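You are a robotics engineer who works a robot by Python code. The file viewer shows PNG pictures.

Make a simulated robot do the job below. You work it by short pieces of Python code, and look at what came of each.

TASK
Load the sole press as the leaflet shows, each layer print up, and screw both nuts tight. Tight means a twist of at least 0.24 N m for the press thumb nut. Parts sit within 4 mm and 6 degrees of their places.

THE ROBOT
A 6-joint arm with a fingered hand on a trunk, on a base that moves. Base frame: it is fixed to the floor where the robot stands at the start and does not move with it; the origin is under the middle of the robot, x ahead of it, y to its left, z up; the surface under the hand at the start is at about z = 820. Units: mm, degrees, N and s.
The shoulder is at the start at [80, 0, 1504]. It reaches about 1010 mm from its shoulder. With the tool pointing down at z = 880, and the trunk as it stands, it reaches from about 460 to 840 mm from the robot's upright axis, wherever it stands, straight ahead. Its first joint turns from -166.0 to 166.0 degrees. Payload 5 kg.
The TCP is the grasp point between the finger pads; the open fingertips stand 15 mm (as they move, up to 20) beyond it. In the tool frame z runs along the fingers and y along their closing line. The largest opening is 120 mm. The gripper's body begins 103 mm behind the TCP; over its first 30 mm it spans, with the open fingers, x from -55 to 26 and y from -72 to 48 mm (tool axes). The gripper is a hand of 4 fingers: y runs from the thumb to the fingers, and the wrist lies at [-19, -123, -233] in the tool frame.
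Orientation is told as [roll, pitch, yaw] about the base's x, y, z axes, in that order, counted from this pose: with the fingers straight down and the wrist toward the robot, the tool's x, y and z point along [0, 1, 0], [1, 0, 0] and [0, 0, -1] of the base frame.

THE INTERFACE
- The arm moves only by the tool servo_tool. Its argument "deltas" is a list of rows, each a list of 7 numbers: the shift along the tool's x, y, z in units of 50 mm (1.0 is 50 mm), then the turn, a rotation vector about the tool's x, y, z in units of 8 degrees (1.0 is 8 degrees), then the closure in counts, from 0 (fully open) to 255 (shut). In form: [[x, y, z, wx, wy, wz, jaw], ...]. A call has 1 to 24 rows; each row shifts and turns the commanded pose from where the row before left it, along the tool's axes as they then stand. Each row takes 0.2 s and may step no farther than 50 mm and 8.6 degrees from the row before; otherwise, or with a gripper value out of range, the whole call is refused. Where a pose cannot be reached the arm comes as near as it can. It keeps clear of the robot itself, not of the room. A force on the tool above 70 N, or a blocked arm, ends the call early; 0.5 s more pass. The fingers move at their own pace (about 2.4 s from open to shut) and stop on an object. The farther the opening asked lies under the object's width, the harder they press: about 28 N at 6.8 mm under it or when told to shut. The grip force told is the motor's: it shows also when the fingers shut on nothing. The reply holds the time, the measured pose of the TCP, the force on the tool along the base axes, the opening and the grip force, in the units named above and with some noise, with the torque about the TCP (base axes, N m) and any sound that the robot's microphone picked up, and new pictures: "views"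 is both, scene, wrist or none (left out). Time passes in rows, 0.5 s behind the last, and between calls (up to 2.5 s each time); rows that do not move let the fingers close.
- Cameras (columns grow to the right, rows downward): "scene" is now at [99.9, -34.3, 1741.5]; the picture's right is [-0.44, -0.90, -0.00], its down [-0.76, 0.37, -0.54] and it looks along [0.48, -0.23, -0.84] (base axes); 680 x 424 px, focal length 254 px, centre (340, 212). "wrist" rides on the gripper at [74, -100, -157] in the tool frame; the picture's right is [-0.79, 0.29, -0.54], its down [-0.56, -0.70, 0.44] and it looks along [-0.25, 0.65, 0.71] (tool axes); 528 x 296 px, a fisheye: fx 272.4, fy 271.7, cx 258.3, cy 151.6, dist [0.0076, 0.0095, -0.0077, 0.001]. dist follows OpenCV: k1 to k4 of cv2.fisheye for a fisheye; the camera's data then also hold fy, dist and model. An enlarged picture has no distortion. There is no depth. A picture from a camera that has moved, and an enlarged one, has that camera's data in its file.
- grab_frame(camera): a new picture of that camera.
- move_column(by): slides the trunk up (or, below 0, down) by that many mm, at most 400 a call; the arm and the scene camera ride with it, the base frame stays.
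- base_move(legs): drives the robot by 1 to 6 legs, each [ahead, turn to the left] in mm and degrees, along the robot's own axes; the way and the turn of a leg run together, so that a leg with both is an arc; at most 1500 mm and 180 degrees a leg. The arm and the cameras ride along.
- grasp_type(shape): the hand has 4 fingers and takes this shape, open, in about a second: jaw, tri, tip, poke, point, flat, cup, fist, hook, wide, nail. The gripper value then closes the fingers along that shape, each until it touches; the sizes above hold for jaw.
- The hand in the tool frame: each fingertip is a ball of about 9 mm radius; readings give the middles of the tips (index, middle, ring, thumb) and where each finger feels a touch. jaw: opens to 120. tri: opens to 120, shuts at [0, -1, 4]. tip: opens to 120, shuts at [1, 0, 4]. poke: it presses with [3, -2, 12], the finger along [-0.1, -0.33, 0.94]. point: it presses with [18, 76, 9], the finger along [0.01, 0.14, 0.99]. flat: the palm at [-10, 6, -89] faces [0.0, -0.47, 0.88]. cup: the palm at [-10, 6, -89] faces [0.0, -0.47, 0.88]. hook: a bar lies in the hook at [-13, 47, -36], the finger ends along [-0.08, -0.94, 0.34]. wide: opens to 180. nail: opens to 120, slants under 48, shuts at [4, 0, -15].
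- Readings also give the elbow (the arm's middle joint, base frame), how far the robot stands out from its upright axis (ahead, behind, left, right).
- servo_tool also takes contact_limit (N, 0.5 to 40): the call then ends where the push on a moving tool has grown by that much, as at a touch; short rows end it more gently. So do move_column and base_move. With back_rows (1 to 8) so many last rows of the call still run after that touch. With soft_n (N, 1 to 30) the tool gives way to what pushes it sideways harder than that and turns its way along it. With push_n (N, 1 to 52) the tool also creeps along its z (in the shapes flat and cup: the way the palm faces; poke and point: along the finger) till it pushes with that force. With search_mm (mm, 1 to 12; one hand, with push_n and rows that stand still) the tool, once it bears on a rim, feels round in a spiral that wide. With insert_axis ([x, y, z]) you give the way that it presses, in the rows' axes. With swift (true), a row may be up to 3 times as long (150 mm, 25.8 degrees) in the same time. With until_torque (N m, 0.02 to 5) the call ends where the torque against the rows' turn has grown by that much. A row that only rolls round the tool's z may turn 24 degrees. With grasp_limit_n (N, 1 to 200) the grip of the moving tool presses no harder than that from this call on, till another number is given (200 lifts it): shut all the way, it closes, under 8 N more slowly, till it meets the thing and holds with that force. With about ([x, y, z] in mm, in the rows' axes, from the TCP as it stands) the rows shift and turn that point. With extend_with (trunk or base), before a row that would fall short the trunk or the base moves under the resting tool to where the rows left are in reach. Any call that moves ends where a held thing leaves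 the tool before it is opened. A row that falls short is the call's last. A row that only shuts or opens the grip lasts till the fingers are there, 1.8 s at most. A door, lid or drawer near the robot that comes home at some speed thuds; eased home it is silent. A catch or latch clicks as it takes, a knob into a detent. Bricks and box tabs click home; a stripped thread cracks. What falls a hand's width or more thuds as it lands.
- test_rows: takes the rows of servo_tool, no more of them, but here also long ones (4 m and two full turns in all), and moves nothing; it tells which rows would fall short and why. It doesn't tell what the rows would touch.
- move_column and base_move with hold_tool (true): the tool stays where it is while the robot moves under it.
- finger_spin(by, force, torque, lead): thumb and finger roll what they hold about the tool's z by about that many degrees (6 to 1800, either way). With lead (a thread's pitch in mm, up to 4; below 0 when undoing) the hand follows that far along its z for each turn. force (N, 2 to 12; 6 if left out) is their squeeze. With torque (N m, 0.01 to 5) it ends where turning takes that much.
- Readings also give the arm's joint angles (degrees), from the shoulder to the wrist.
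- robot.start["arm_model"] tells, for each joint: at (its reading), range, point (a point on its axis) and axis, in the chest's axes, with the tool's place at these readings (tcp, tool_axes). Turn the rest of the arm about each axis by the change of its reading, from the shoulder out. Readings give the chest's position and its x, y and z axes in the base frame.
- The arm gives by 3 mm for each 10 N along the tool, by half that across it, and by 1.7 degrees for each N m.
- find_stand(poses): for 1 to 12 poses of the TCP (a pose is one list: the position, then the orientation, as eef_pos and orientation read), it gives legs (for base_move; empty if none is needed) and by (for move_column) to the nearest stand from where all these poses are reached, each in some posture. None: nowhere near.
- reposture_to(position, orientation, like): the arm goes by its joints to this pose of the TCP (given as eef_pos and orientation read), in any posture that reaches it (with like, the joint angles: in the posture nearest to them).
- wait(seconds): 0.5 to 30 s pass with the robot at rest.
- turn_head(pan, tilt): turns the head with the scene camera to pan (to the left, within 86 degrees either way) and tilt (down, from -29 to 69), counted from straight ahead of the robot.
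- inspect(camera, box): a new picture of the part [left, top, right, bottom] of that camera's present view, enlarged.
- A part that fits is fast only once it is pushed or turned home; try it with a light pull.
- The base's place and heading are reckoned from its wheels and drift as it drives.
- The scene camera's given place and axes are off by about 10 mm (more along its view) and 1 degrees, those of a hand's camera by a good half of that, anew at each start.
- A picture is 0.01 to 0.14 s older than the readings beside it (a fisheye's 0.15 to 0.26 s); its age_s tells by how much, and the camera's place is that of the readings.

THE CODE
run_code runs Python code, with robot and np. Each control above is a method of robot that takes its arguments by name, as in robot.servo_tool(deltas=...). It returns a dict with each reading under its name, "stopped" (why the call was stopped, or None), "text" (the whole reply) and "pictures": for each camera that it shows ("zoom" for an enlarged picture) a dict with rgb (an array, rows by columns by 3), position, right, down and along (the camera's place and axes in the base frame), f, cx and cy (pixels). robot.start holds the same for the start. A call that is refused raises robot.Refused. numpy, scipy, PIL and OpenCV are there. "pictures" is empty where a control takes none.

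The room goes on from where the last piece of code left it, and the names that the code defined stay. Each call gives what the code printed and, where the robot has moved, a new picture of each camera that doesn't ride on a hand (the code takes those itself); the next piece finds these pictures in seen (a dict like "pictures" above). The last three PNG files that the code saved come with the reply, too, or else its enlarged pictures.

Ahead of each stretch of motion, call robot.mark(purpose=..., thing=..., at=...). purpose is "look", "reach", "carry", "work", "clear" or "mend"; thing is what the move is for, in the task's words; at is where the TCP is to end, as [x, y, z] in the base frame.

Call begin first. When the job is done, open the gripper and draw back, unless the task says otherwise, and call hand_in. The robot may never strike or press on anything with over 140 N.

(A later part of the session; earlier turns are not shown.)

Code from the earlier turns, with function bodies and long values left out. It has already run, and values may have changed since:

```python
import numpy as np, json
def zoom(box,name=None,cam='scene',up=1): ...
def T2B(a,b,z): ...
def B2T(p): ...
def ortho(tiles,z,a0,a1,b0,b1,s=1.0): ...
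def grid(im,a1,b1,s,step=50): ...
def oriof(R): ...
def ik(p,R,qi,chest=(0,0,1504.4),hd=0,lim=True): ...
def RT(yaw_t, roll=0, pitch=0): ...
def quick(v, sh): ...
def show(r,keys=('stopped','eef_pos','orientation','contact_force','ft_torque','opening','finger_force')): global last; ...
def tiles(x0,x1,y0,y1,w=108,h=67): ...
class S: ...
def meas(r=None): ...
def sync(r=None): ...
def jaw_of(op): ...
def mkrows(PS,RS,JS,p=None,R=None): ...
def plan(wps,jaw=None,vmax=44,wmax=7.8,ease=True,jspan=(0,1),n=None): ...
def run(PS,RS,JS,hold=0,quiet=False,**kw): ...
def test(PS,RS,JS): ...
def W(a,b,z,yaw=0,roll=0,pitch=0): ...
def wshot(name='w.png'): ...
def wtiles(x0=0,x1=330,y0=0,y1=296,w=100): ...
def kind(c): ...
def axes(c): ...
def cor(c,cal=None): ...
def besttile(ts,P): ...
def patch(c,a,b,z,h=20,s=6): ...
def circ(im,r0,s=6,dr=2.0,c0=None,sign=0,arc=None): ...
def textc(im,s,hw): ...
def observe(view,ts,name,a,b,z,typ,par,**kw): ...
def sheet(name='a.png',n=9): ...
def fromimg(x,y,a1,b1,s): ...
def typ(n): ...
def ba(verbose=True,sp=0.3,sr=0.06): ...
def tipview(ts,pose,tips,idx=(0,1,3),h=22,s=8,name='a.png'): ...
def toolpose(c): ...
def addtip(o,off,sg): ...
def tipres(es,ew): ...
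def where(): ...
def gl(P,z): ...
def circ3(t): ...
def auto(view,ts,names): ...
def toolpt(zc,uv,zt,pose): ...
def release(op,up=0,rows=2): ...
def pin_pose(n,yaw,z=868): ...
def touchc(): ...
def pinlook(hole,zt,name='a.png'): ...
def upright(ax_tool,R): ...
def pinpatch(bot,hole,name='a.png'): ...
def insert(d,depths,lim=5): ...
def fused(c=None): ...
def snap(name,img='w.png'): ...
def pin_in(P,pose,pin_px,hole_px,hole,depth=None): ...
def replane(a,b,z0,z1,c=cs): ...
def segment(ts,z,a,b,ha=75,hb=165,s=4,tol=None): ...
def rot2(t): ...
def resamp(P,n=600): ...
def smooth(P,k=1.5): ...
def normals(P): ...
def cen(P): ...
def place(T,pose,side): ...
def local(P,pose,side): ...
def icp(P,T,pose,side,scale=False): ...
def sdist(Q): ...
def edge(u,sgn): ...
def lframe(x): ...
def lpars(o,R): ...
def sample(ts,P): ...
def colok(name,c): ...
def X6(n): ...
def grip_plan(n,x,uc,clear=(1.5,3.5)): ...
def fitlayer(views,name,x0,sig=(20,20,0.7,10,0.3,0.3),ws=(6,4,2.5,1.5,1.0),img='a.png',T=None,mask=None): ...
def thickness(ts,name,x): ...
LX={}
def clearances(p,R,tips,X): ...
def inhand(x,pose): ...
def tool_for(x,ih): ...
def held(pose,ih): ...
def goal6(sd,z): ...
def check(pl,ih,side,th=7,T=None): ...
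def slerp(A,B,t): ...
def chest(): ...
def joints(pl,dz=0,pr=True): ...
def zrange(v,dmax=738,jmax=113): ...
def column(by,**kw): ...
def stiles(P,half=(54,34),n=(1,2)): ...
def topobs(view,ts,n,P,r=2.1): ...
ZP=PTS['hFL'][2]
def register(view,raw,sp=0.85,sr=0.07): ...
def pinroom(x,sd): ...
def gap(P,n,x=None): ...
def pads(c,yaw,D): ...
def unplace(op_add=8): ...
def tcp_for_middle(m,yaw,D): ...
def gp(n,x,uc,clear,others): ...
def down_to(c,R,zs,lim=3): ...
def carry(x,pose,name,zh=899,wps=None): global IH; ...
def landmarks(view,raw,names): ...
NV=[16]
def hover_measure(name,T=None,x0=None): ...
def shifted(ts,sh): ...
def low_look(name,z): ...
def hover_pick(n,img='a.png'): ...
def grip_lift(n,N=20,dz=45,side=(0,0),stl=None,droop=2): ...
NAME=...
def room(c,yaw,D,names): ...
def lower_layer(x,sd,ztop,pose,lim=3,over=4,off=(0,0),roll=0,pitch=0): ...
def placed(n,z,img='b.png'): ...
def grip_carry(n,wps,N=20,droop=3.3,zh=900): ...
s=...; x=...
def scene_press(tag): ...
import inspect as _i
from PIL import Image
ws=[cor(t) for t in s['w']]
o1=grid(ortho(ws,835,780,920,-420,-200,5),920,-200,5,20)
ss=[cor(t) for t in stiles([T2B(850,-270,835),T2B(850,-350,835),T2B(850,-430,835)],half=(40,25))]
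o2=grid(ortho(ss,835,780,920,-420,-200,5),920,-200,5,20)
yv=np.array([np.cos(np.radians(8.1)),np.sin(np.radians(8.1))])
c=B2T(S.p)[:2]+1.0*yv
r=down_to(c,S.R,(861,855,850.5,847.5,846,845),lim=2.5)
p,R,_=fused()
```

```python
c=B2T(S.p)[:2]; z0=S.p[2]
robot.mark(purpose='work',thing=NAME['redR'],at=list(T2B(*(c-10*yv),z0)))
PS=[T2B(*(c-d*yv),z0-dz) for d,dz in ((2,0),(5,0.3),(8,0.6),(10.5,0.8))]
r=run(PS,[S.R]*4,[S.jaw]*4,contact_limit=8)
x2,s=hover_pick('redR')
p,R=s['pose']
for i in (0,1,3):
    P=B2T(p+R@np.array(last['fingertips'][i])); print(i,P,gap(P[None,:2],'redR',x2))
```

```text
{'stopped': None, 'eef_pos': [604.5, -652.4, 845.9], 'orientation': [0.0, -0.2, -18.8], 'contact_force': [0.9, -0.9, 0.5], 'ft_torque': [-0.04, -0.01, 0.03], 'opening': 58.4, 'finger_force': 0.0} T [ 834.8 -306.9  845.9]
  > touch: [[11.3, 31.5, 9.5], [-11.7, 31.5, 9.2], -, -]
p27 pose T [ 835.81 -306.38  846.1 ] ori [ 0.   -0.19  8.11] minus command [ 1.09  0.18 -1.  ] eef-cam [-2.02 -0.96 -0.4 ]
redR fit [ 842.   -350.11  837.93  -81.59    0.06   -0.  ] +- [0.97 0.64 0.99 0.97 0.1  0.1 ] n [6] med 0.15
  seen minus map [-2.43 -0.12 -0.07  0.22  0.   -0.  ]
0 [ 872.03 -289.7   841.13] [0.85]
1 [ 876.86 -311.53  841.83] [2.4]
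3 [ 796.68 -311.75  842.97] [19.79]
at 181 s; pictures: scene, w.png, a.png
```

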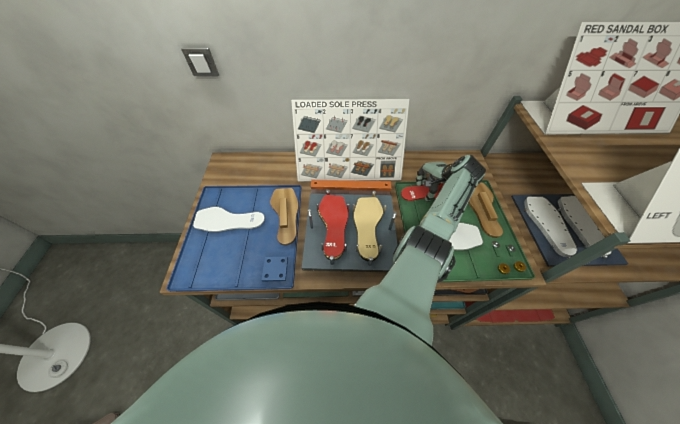

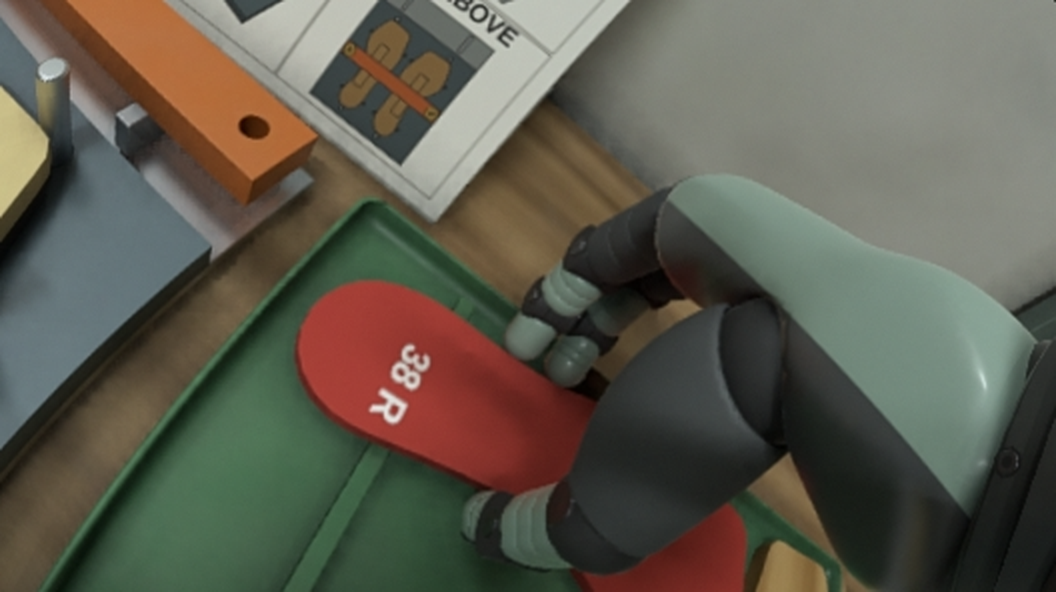

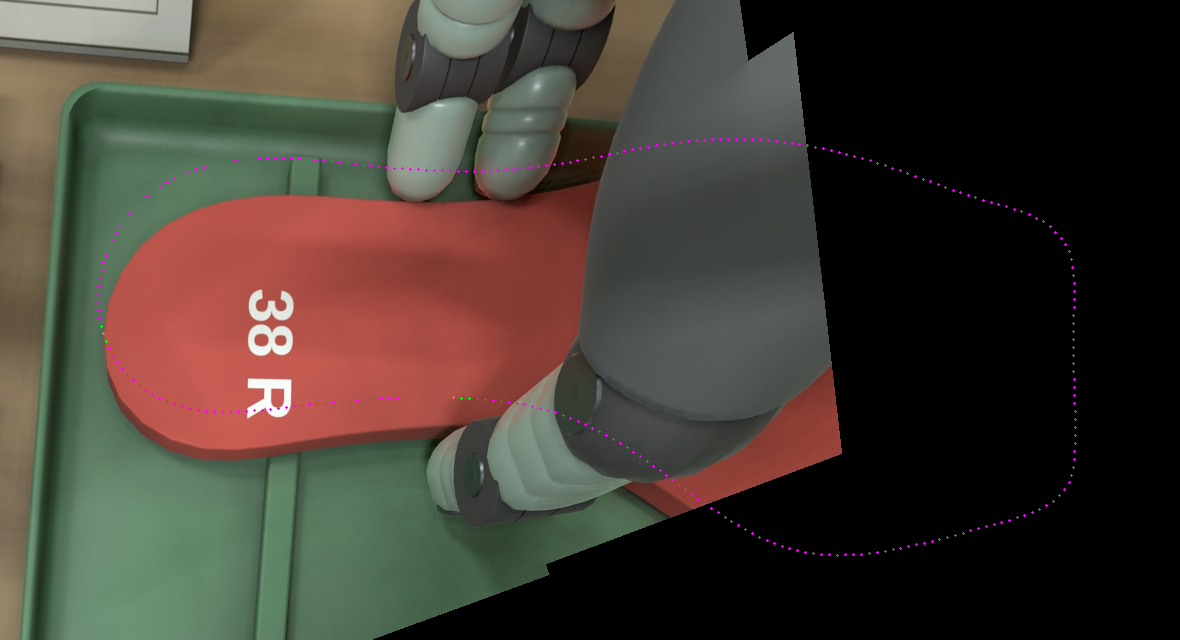

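```python
ws=[cor(t) for t in s['w']]
x2=fitlayer([ws],'redR',LX['redR']+[-7,-1,0,2,0,0],sig=(6,4,1.0,3,.1,.1))
p,R=s['pose']
for i in (0,1,3):
    P=B2T(p+R@np.array(last['fingertips'][i])); print(i,P,gap(P[None,:2],'redR',x2))
print(gp('redR',x2,-40,(-0.5,4),[]))
print(gp('redR',x2,-42,(-0.5,4),[]))
print(B2T(S.p))
```

```text
redR fit [ 837.37 -352.27  836.56  -79.49    0.05   -0.02] +- [0.33 0.13 0.38 0.14 0.1  0.1 ] n [119] med 0.06
0 [ 872.03 -289.7   841.13] [7.8]
1 [ 876.86 -311.53  841.83] [8.51]
3 [ 796.68 -311.75  842.97] [13.26]
redR width 57.6 opening 61.1 centre [ 836.67 -311.99] yaw 11.8 thumb slant 7.0
   {'redR': array([1.4, 1.4, 6.1])}
(array([ 836.67, -311.99]), np.float64(11.820491533539462), np.float64(59.70000000000051))
redR width 57.3 opening 60.8 centre [ 836.37 -309.68] yaw 11.2 thumb slant 5.0
   {'redR': array([1.4, 1.4, 6. ])}
(array([ 836.37, -309.68]), np.float64(11.154617578400384), np.float64(59.400000000000496))
[ 835.81 -306.38  846.1 ]
at 181 s; pictures: a.png
```

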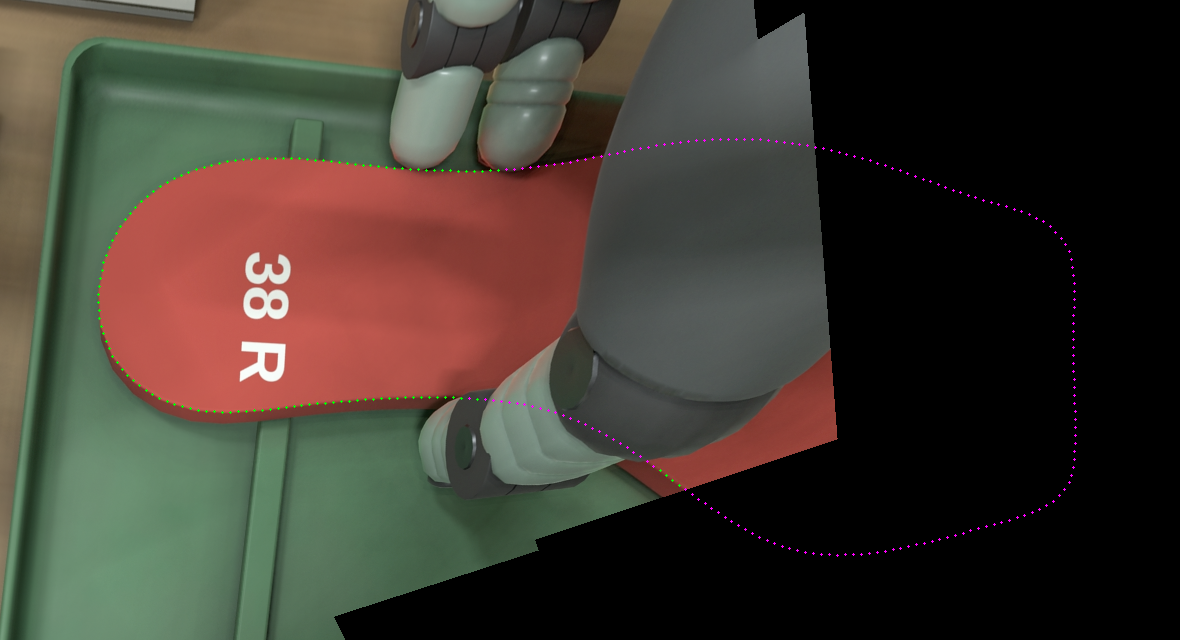

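```python
LX['redR']=x2.copy(); LX['redR'][2]=838; LX['redR'][0]-=0.5
c=B2T(S.p)[:2]+1.6*yv
robot.mark(purpose='reach',thing=NAME['redR'],at=list(T2B(*c,840)))
r=down_to(c,RT(9),(846.2,844,842,840),lim=3)
p,R,_=fused()
for i in (0,1,3):
    P=B2T(p+R@np.array(last['fingertips'][i])); print(i,P,gap(P[None,:2],'redR'))
z=zoom([190,110,350,290],'w.png',cam='wrist')
print(last['joint angles'],last['chest position'])
```

```text
{'stopped': None, 'eef_pos': [605.4, -652.7, 840.4], 'orientation': [0.0, 0.1, -18.0], 'contact_force': [0.2, -0.7, 0.5], 'ft_torque': [0.02, 0.01, 0.03], 'opening': 58.4, 'finger_force': 0.2} T [ 835.7 -306.7  840.4]
  off command by [-1.73  0.25  0.4 ]
z 840.4063541035343
0 [ 871.76 -289.47  835.22] [8.05]
1 [ 874.22 -312.26  835.03] [6.25]
3 [ 796.73 -312.57  837.49] [12.85]
[34.9, 47.3, 0.0, 40.3, 27.1, -61.2, -49.1] [73.9, -27.6, 1373.0]
at 182 s; pictures: scene, w.png
```

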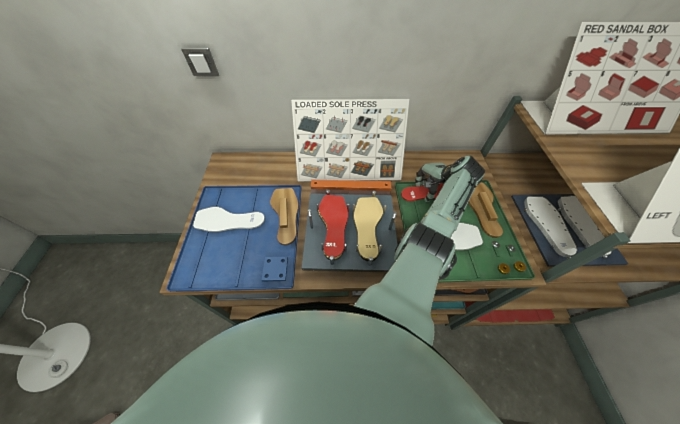

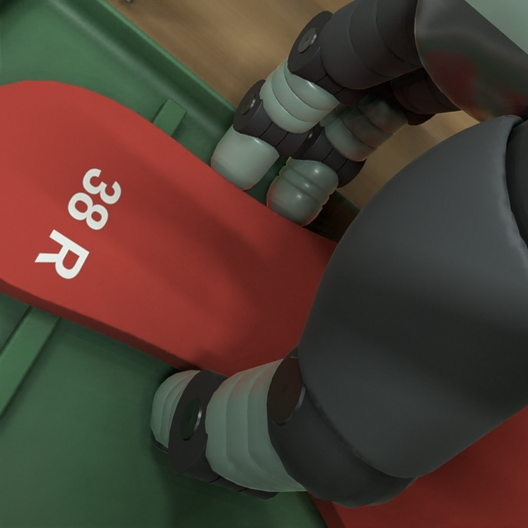

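```python
n='redR'
robot.mark(purpose='reach',thing=NAME[n],at=list(S.p))
r=run([S.p+[0,0,0.2]],[S.R],[255],grasp_limit_n=20); print(r['fingertips'])
t=r.get('touch') or [None]*4
assert all(t[i] is not None for i in(0,1,3))
pose0=fused()[:2]
x2,s=hover_pick(n); S.p=S.p
robot.mark(purpose='carry',thing=NAME[n],at=list(T2B(636,-77,870)))
r=run([S.p+T2B(-1,0,5),S.p+T2B(-3,0,14)],[S.R]*2,[255]*2)
r=column(110)
print(r.get('touch'),r['opening'])
NV[0]+=1; s=snap('p%d'%NV[0]); ws=[cor(t) for t in s['w']]
x0=held(s['pose'],inhand(x2,pose0)); x0[5]+=3
ss=[cor(t) for t in stiles([T2B(x0[0],x0[1]+75,x0[2]),T2B(x0[0],x0[1]-35,x0[2])])]
xh=fitlayer([ws,ss],n,x0,sig=(10,10,5,5,3,5),ws=(8,6,4,2.5,1.5,1))
```

```text
{'stopped': None, 'eef_pos': [605.3, -653.1, 840.5], 'orientation': [0.0, 0.1, -18.0], 'contact_force': [0.7, -0.5, 0.2], 'ft_torque': [0.02, -0.01, 0.02], 'opening': 53.0, 'finger_force': 20.3} T [ 835.8 -307.1  840.5]
  > touch: [[11.3, 28.9, 5.1], [-12.1, 29.6, 4.8], -, [0.7, -29.2, 3.9]]
  off command by [-1.83 -0.15  0.3 ]
[[10.6, 35.3, 5.1], [-10.9, 36.4, 5.2], [-33.1, -8.3, -66.6], [0.5, -36.4, 3.9]]
p28 pose T [ 835.92 -307.04  840.5 ] ori [-0.03  0.13  8.9 ] minus command [-1.48 -0.89  0.3 ] eef-cam [-0.18 -0.16 -0.  ]
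redR fit [ 834.55 -353.89  836.74  -78.71    0.04   -0.05] +- [0.33 0.13 0.38 0.14 0.09 0.1 ] n [118] med 0.08
  seen minus map [-2.32 -1.62 -1.26  0.78 -0.01 -0.03]
{'stopped': None, 'eef_pos': [602.2, -650.3, 853.8], 'orientation': [0.0, 0.0, -18.0], 'contact_force': [0.7, -0.6, -1.2], 'ft_torque': [0.04, -0.01, 0.03], 'opening': 50.5, 'finger_force': 19.8} T [ 831.8 -306.   853.8]
  > touch: [[11.3, 28.8, 5.3], [-11.7, 29.0, 5.8], -, [1.4, -29.1, 4.4]]
  off command by [-0.54  1.41 -0.7 ]
{'stopped': None, 'eef_pos': [604.4, -651.6, 964.9], 'orientation': [0.1, 0.1, -18.0], 'contact_force': [-0.8, -0.3, -0.2], 'ft_torque': [0.0, 0.01, 0.01], 'opening': 50.5, 'finger_force': 19.8} T [ 834.3 -306.2  964.9]
  > touch: [[11.1, 29.4, 5.7], [-12.0, 28.4, 5.4], -, [0.7, -28.6, 4.3]]
[75.3, -28.1, 1484.7]
[[11.1, 29.4, 5.7], [-12.0, 28.4, 5.4], None, [0.7, -28.6, 4.3]] 50.5
p29 pose T [ 833.72 -306.53  964.46] ori [0.06 0.15 8.96] minus command [ 0.81  0.5  -1.74] eef-cam [1.24 0.69 0.88]
redR fit [ 833.99 -352.9   958.5   -79.09    0.65    0.79] +- [0.59 0.12 0.72 0.32 0.15 0.35] n [114, 110] med 0.1
at 186 s; pictures: scene, w.png, a.png
```

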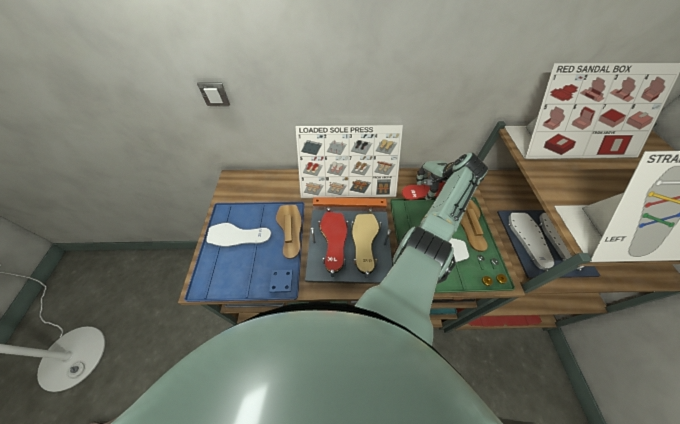

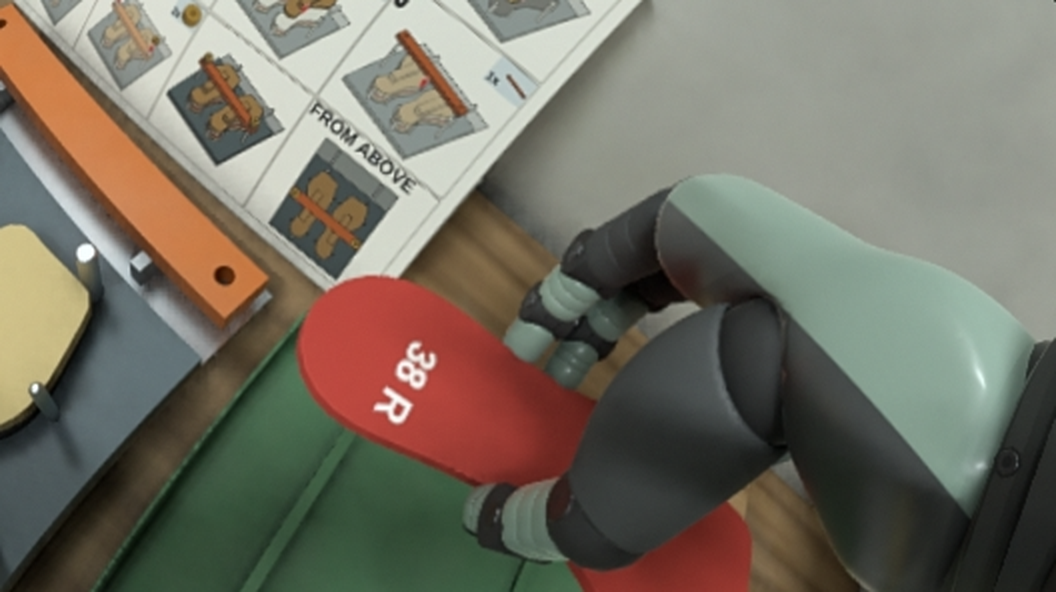

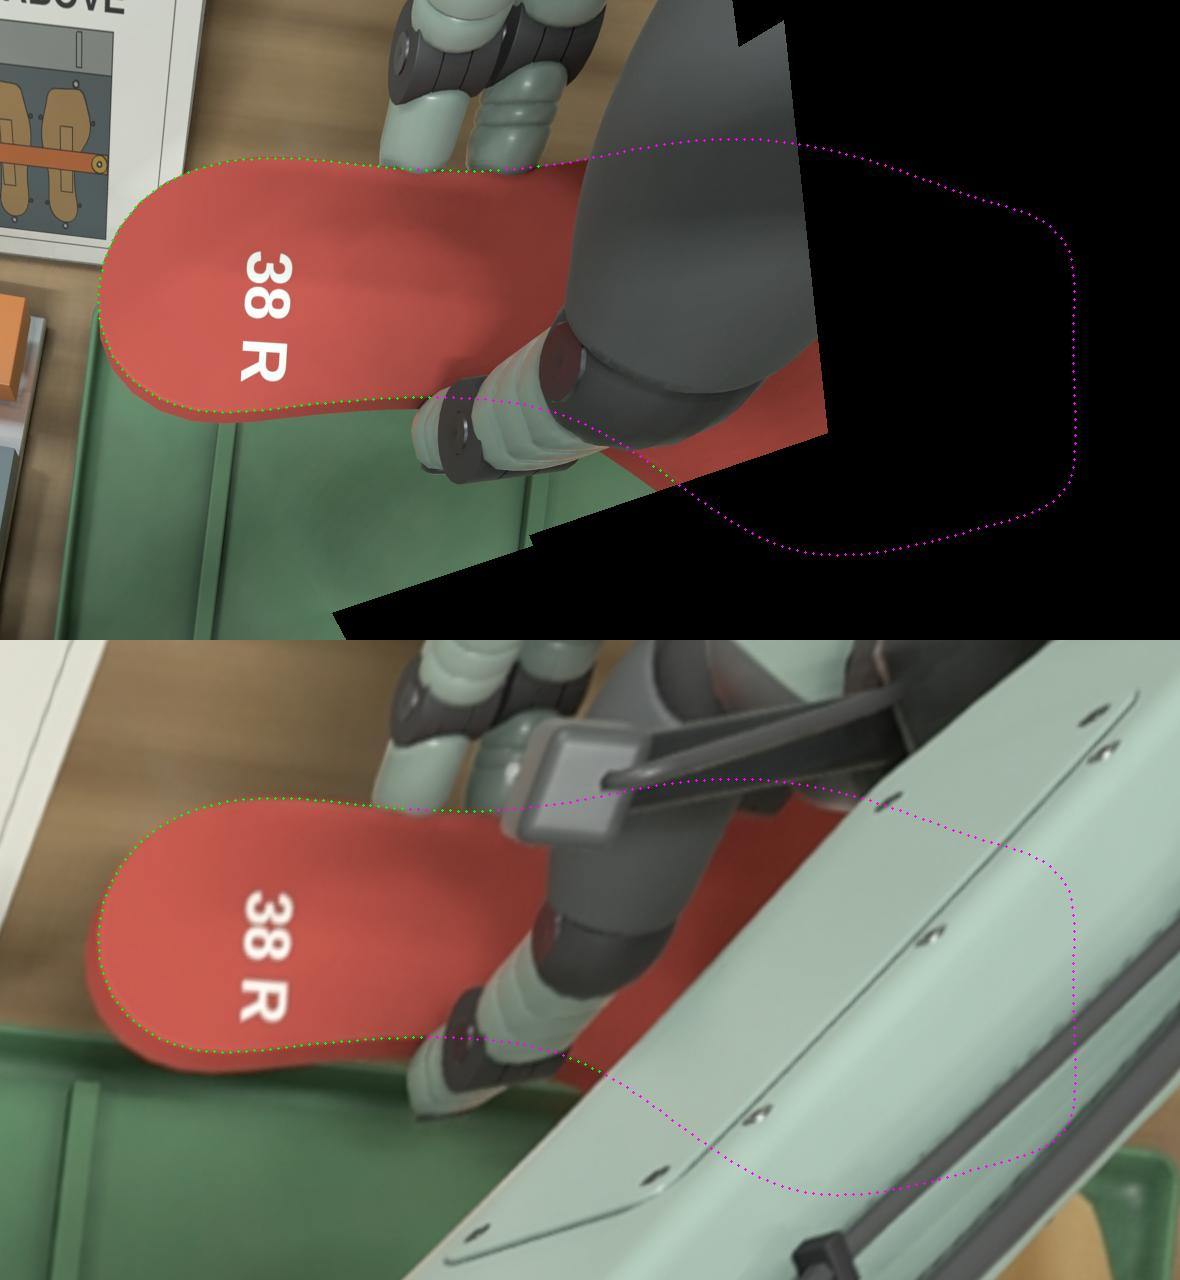

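```python
pl,ok=carry(xh,s['pose'],n,zh=900,wps=lambda P,H:[(740,-235,972,0.35),(660,-120,972,0.85),(H[0],H[1]-3,950,0.99),(H[0],H[1],925,1)])
if ok:
    print(B2T(np.array(pl[0])).round())
```

```text
hover [625.78 -77.25 905.23] [-0.75  0.77 92.15]
13 would fall short: row 11 (row 11: joint 5 at its end (1 is at the shoulder); short by 35.0 mm and 7.0 degrees; another posture of the arm reaches the last pose; with extend_with the robot looks for a place from which the rows are in reach)
fingertips at the last pose, as now bent (base frame): [[527.0, -316.0, 900.0], [548.0, -324.0, 900.0], [550.0, -369.0, 983.0], [508.0, -385.0, 902.0]]
least room to a post (np.float64(10.0), (575, -118), 12) farthest a 882
j6 [ -69  -76  -83  -89  -94  -98 -102 -107 -111 -115 -118 -114 -112] elbow min 51.0 err 0.0
at 186 s; pictures: scene
```

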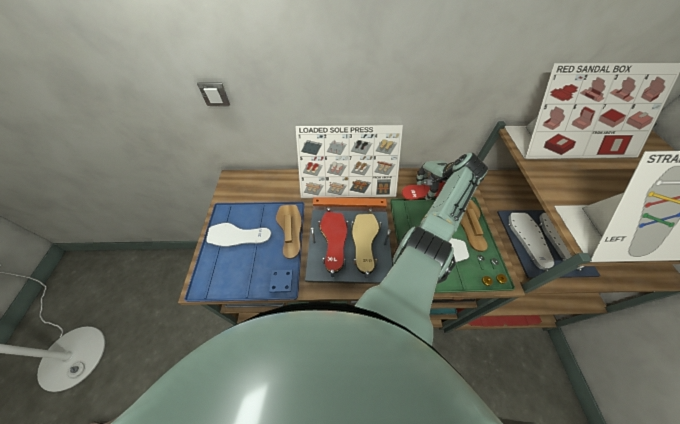

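```python
pl,ok=carry(xh,s['pose'],n,zh=900,wps=lambda P,H:[(740,-235,972,0.33),(665,-120,971,0.70),(H[0]+4,H[1],946,0.87),(H[0],H[1],922,0.97)])
if ok:
    r=run(*pl,hold=3)
    if not r['stopped']: x,pose=hover_measure(n)
```

```text
hover [625.78 -77.25 905.23] [-0.75  0.77 92.15]
13 every row is in reach
fingertips at the last pose, as now bent (base frame): [[527.0, -316.0, 900.0], [548.0, -324.0, 900.0], [550.0, -369.0, 983.0], [507.0, -385.0, 902.0]]
least room to a post (np.float64(10.0), (575, -118), 12) farthest a 882
j6 [ -69  -76  -82  -88  -93  -97 -101 -106 -109 -112 -113 -113 -112] elbow min 50.0 err 0.0
{'stopped': None, 'eef_pos': [523.1, -352.3, 905.0], 'orientation': [-0.5, 1.0, 65.0], 'contact_force': [-0.6, -0.2, -0.1], 'ft_torque': [0.06, -0.02, 0.0], 'opening': 50.5, 'finger_force': 19.6} T [626.  -76.4 905. ]
  > touch: [[11.2, 29.1, 4.2], [-11.6, 29.5, 5.1], -, [0.4, -28.7, 4.5]]
p30 pose T [625.97 -76.74 905.86] ori [-0.53  1.03 91.98] minus command [0.19 0.52 0.62] eef-cam [ 0.12  0.63 -1.72]
p30 shift [-0.64 -0.91  0.91] turn [0.01 0.   0.01] res {'gLho': 0.5, 'gLhi': 0.7, 'gRho': 1.6}
sp30 shift [ 0.03 -0.15  0.03] turn [ 0.   -0.    0.01] res {'gLbo': 0.3, 'gLbi': 0.3, 'gRbi': 0.3, 'gLho': 0.5, 'gLhi': 0.3, 'gRhi': 0.6, 'barL': 0.3, 'barR': 0.5}
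redR fit [672.18 -82.47 901.28   4.35  -0.91   0.75] +- [0.12 0.09 0.14 0.06 0.22 0.07] n [95, 117] med 0.12
goal [671.93 -82.54   4.1 ] room [1.98 1.35 1.35 2.16 2.25 1.7 ]
at 189 s; pictures: scene, w.png, b.png, a.png
```

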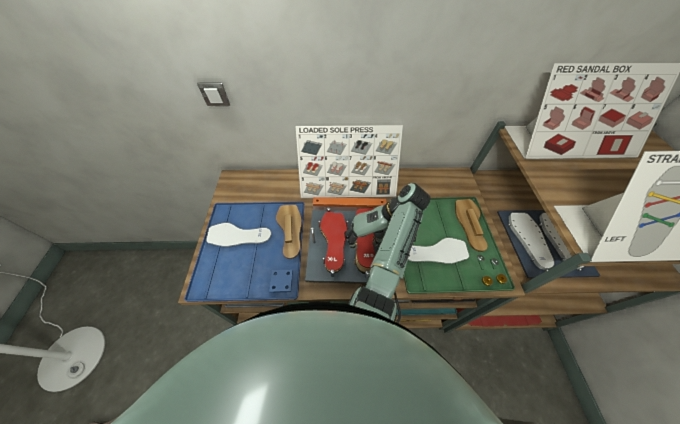

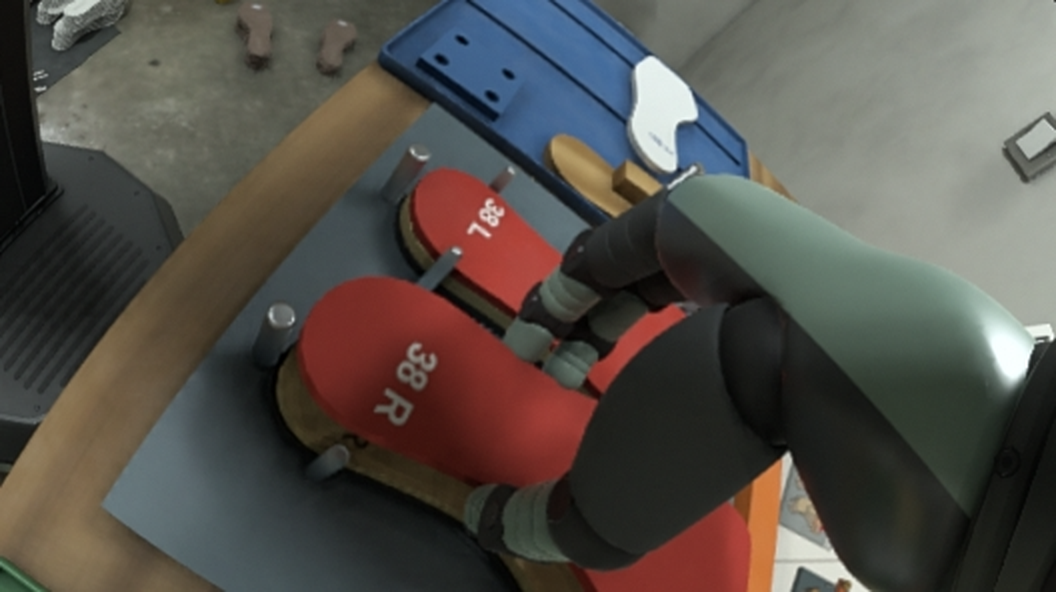

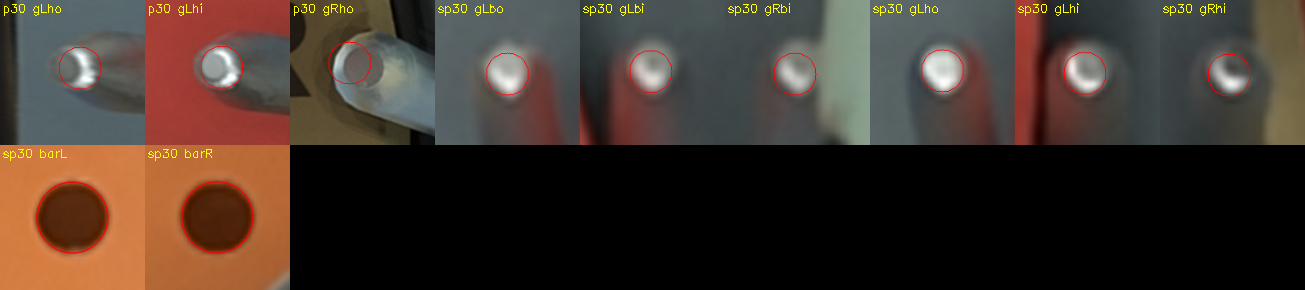

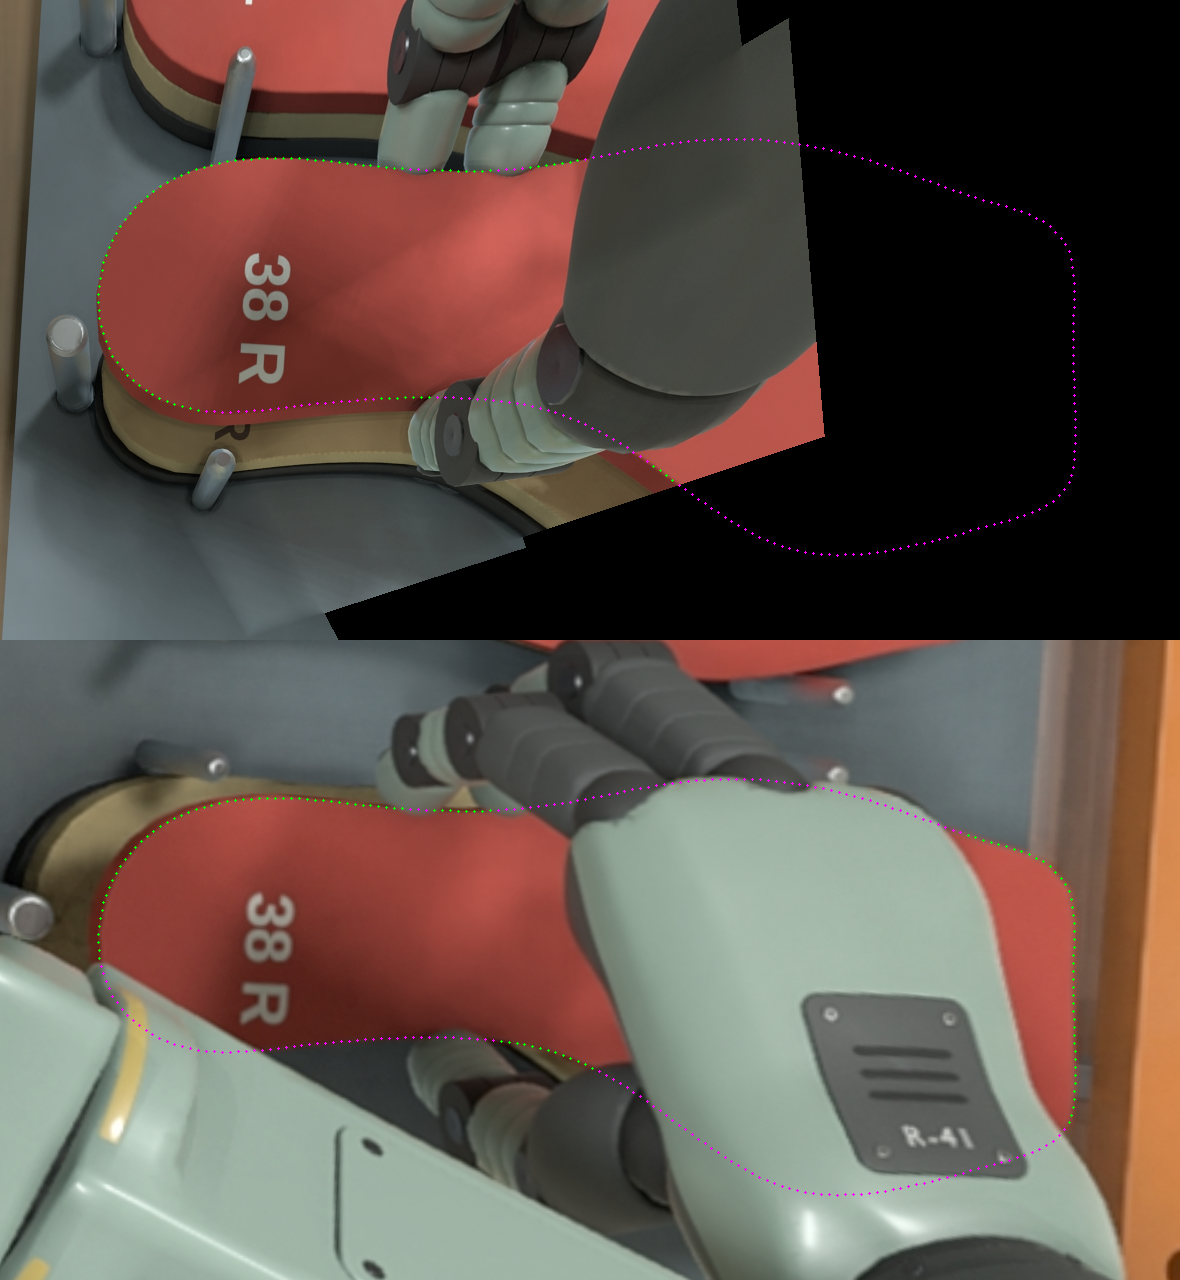

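```python
r=lower_layer(x,'R',ZP+23,pose,lim=3.5)
print(r.get('touch'))
xl=low_look(n,ZP+25)
```

```text
{'stopped': "stopped in row 10: the force on the tool changed by as much as was asked; the commanded pose now lies on the row's line, as far along as the tool got", 'eef_pos': [520.8, -351.4, 871.4], 'orientation': [-1.2, 0.1, 65.1], 'contact_force': [0.2, 0.0, 1.6], 'ft_torque': [0.0, 0.03, 0.0], 'opening': 50.1, 'finger_force': 20.0} T [623.6 -76.7 871.4]
  > touch: [[11.3, 29.0, 6.0], [-12.4, 29.3, 4.7], -, [0.2, -29.2, 4.0]]
layer top now about 866.1097839550314 goal 863.3127660080719
[[11.3, 29.0, 6.0], [-12.4, 29.3, 4.7], None, [0.2, -29.2, 4.0]]
tmp pose T [624.07 -76.8  870.69] ori [-1.22  0.21 92.02] minus command [ 0.5  -0.14 -0.71] eef-cam [-1.    0.28  1.42]
redR fit [670.88 -82.79 867.29   4.17  -0.33   0.02] +- [0.12 0.08 0.14 0.06 0.24 0.08] n [99, 122] med 0.11
room [1.68 2.12 1.54 2.   0.94 3.09]
at 192 s; pictures: scene, w.png, a.png
```

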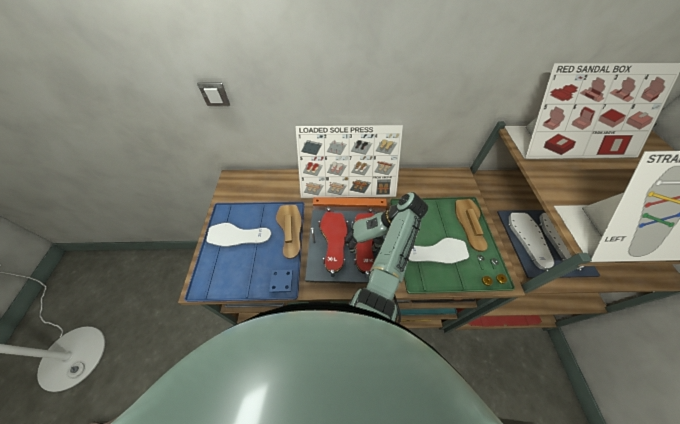

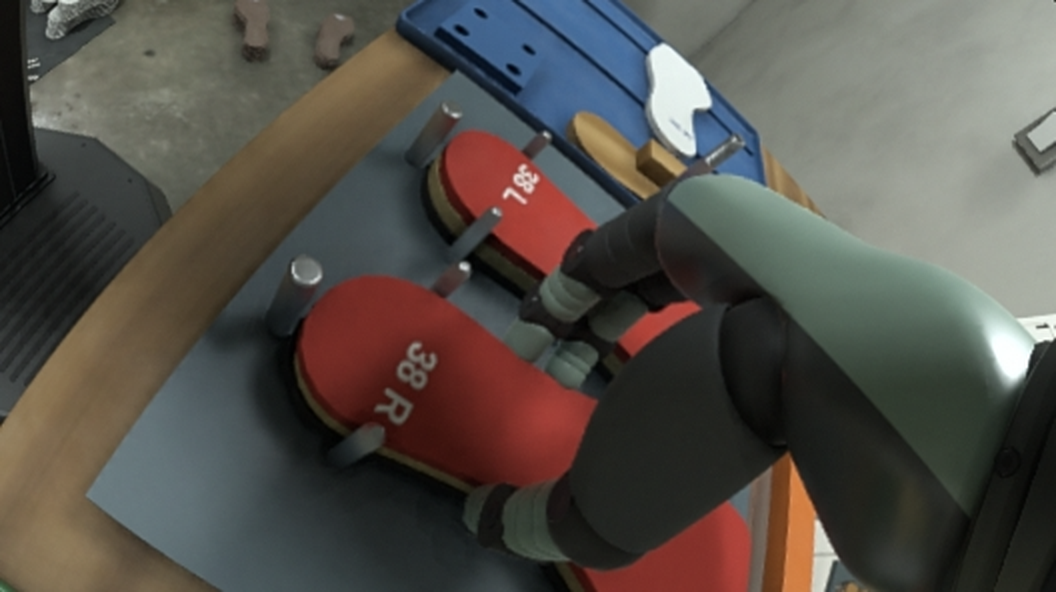

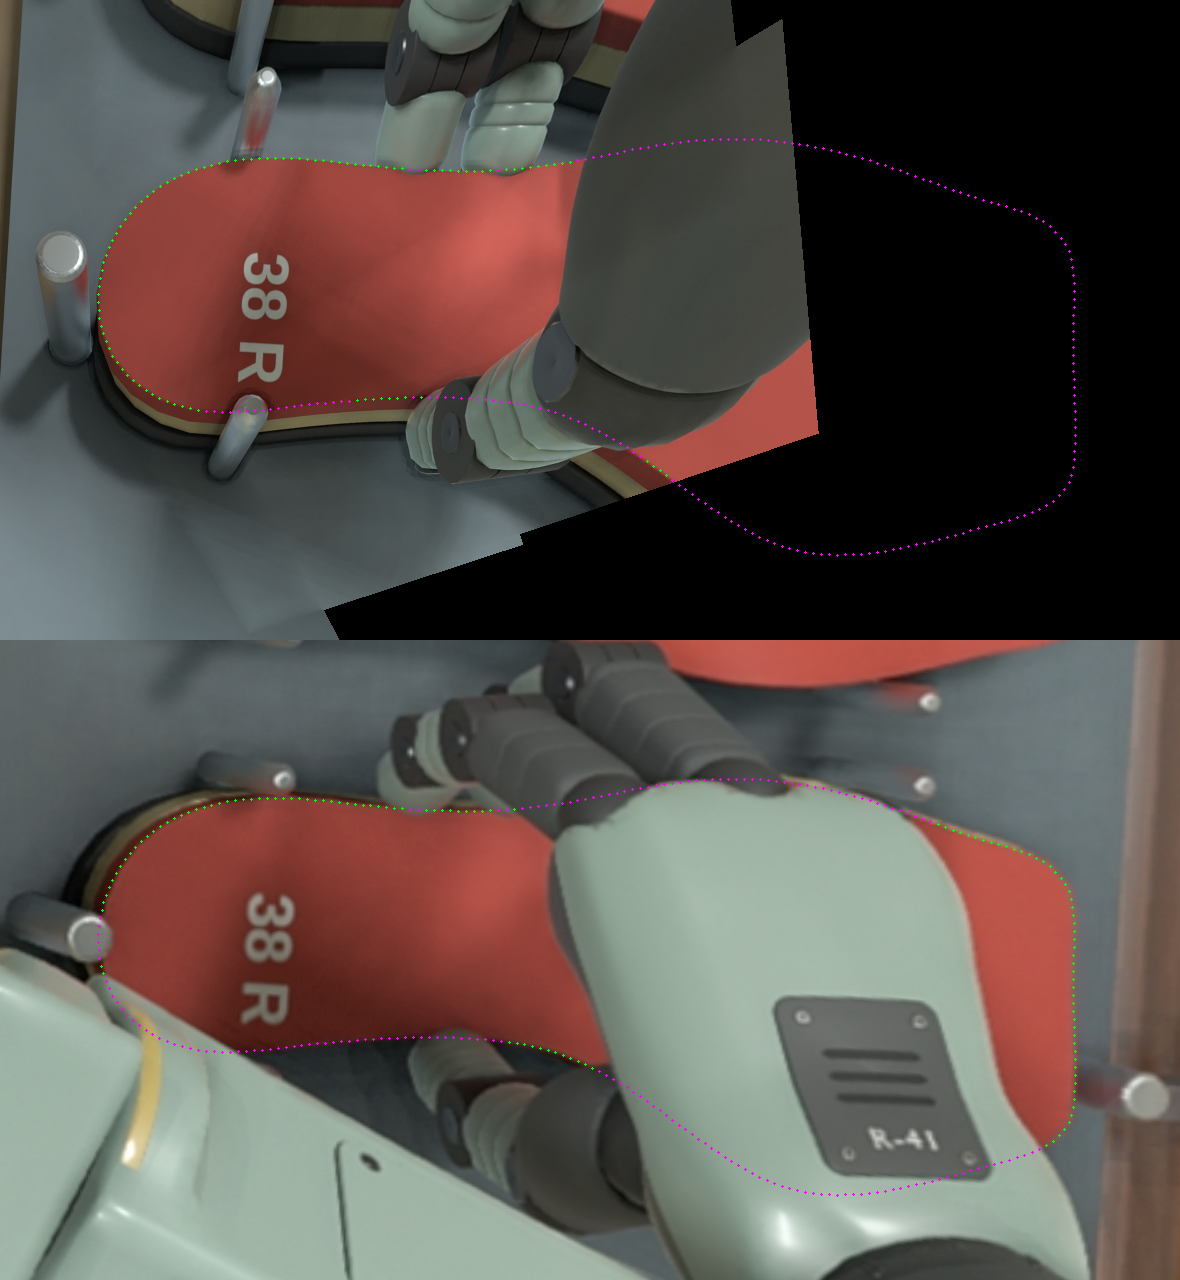

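```python
n='whL'
c,yaw,op=gp(n,LX[n],-34,(2.5,2.5),[])
P=B2T(S.p); R0_=S.R.copy(); R1=RT(yaw)
robot.mark(purpose='clear',thing=NAME['redR'],at=list(T2B(P[0],P[1],930)))
r=unplace(9)
pl=plan([(T2B(P[0],P[1],885),R0_),(T2B(P[0],P[1],915),slerp(R0_,R1,0.02)),(T2B(P[0]+2,P[1]-4,948),slerp(R0_,R1,0.14)),(T2B(630,-125,972),slerp(R0_,R1,0.35)),(T2B(632,-240,968),slerp(R0_,R1,0.75)),(T2B(c[0],c[1]+8,905),R1),(T2B(*c,866),R1)],jaw=jaw_of(op),jspan=(0.3,0.8))
t=test(*pl); print(len(pl[0]),t); _=joints(pl)
if 'every row' in t:
    robot.mark(purpose='reach',thing=NAME[n],at=list(T2B(*c,866)))
    r=run(*pl,hold=2)
    x,s=hover_pick(n)
    ss=[cor(t) for t in stiles([T2B(590,-20,867),T2B(760,-20,867)])]
    xb=fitlayer([ss],'redR',goal6('R',867),sig=(5,5,.1,3,.1,.1),img='b.png')
```

```text
whL width 60.3 opening 65.3 centre [ 626.93 -334.08] yaw 8.8 thumb slant 16.0
   {'whL': array([4.3, 4.2, 4.4])}
{'stopped': None, 'eef_pos': [520.9, -351.5, 870.9], 'orientation': [-1.3, 0.2, 65.1], 'contact_force': [0.0, 0.6, 1.5], 'ft_torque': [0.03, 0.01, -0.01], 'opening': 59.9, 'finger_force': 0.1} T [623.7 -76.7 870.9]
15 every row is in reach
fingertips at the last pose, as now bent (base frame): [[448.0, -584.0, 860.0], [441.0, -605.0, 860.0], [391.0, -612.0, 937.0], [370.0, -570.0, 862.0]]
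j6 [-110 -113 -113 -111 -110 -107 -105 -102  -99  -96  -92  -87  -80  -76  -74] elbow min 73.0 err 0.0
{'stopped': None, 'eef_pos': [407.1, -581.6, 866.2], 'orientation': [0.2, -0.3, -18.4], 'contact_force': [0.1, -0.7, 0.2], 'ft_torque': [0.04, -0.01, -0.02], 'opening': 62.7, 'finger_force': 0.1} T [ 626.8 -333.4  866.2]
p31 pose T [ 626.42 -334.01  866.18] ori [ 0.22 -0.16  8.49] minus command [-0.52  0.08  0.18] eef-cam [0.7  1.23 0.04]
whL fit [ 637.68 -363.74  837.43  -88.81    0.03   -0.02] +- [0.26 0.14 0.38 0.13 0.1  0.1 ] n [125] med 0.02
  seen minus map [ 1.48 -0.04 -0.58  0.58 -0.01 -0.02]
redR fit [671.24 -82.75 867.01   4.16  -0.02   0.02] +- [0.09 0.04 0.1  0.04 0.09 0.06] n [293] med 0.1
at 196 s; pictures: scene, w.png, a.png, b.png
```

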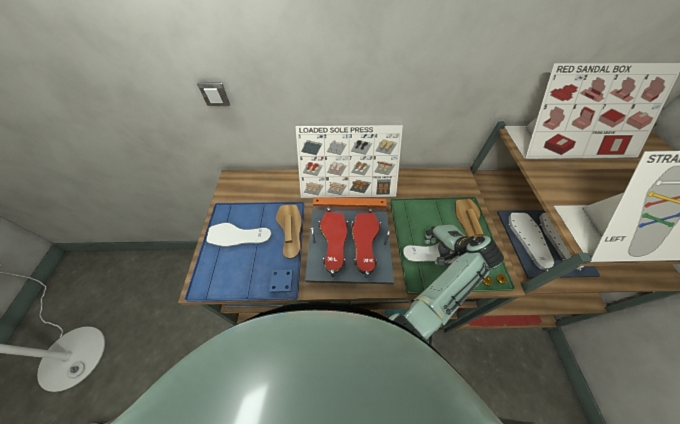

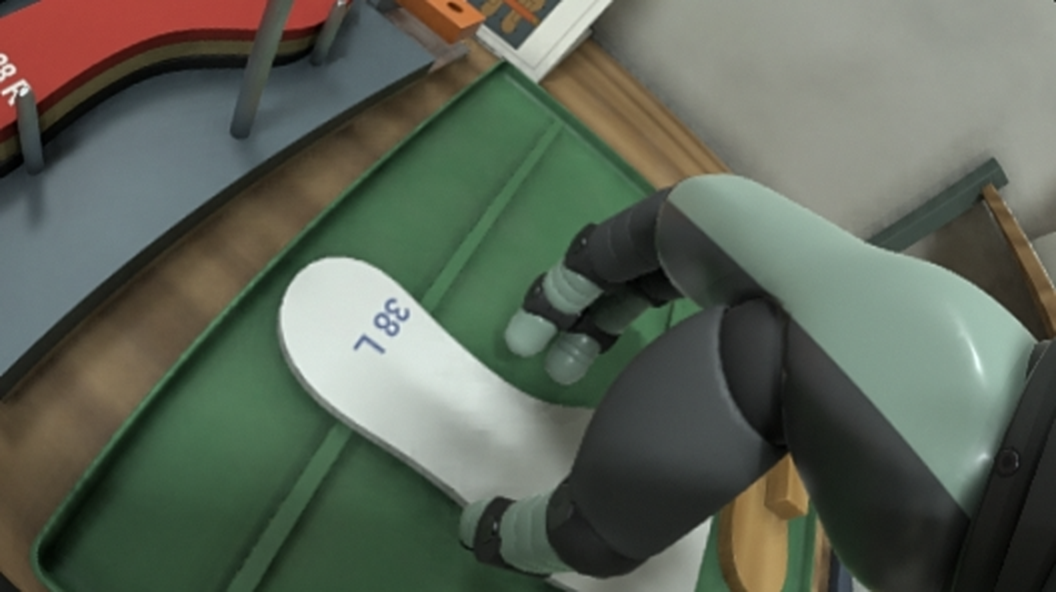

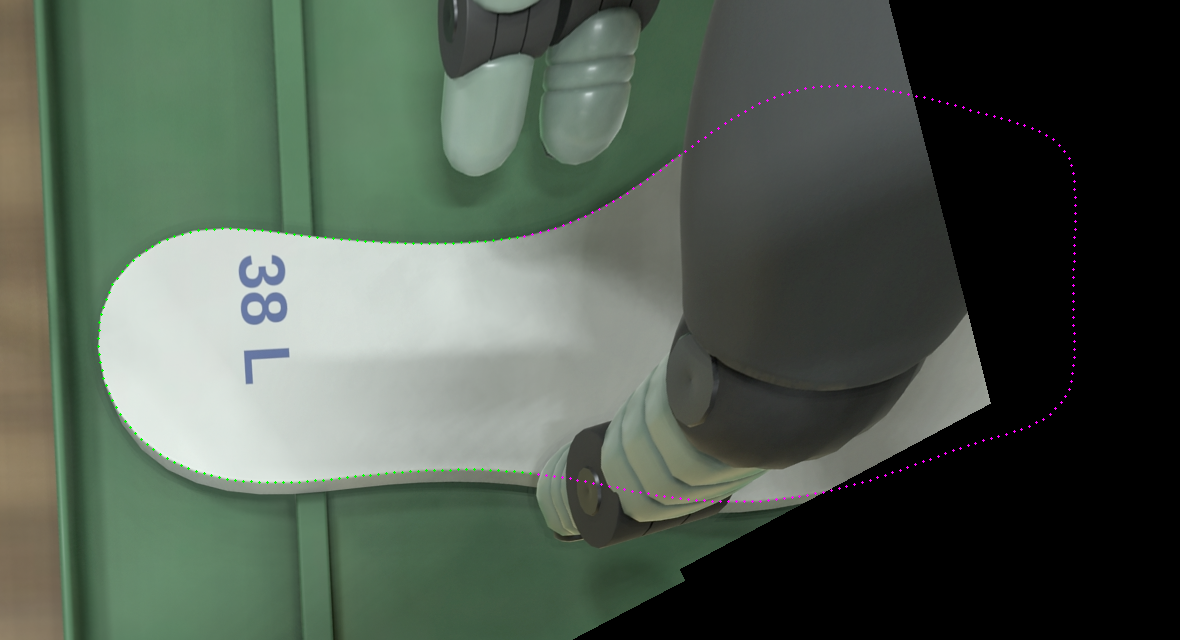

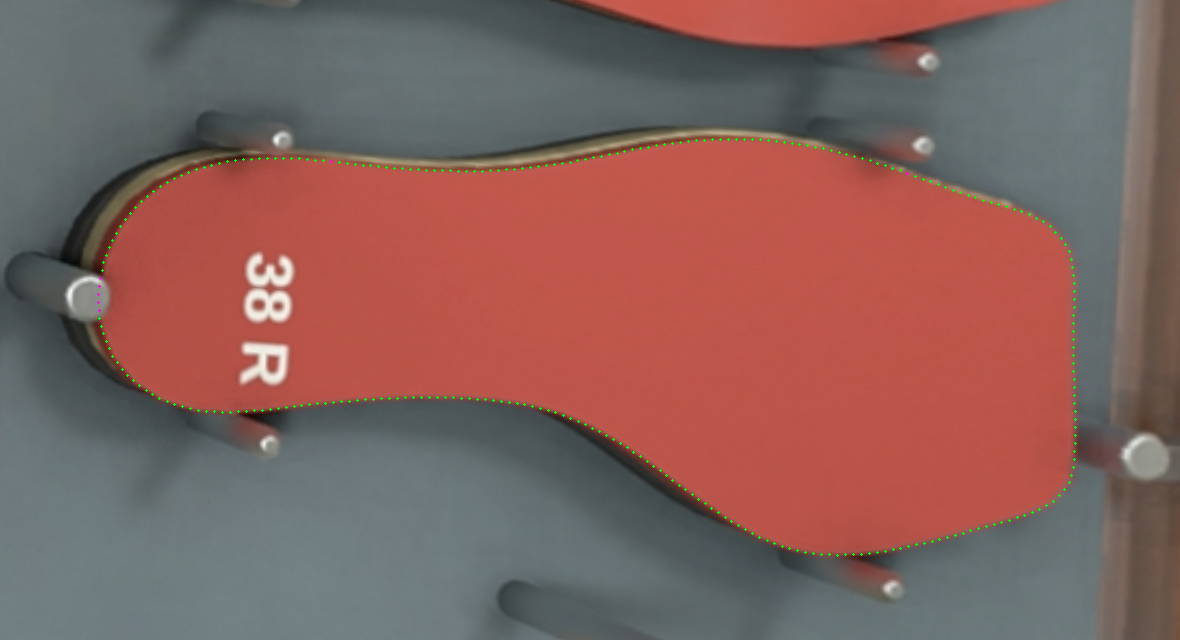

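```python
x[2]=838; LX[n]=x.copy()
c,yaw,op=gp(n,x,-42,(2.5,2.5),[])
R1=RT(yaw); P=B2T(S.p)
robot.mark(purpose='reach',thing=NAME[n],at=list(T2B(*c,840)))
fr=[0.5,0.9,1,1,1,1]; zs=(862,855,849,845,842,840)
r=run([T2B(*(P[:2]+(c-P[:2])*f),z) for f,z in zip(fr,zs)],[slerp(S.R,R1,f) for f in fr],[S.jaw]*6,contact_limit=3)
p,R,_=fused()
for i in (0,1,3):
    Q=B2T(p+R@np.array(last['fingertips'][i])); print(i,Q,gap(Q[None,:2],n))
```

```text
whL width 57.6 opening 62.6 centre [ 628.07 -324.01] yaw 5.1 thumb slant 7.0
   {'whL': array([4.4, 4.3, 4.6])}
{'stopped': None, 'eef_pos': [413.3, -574.5, 839.5], 'orientation': [0.3, -0.1, -21.9], 'contact_force': [-0.5, -0.3, -0.4], 'ft_torque': [-0.01, 0.0, -0.02], 'opening': 62.7, 'finger_force': 0.1} T [ 629.1 -324.2  839.5]
0 [ 668.56 -308.98  834.9 ] [12.78]
1 [ 670.68 -330.78  834.5 ] [13.]
3 [ 587.46 -327.37  836.16] [11.99]
at 198 s; pictures: scene
```

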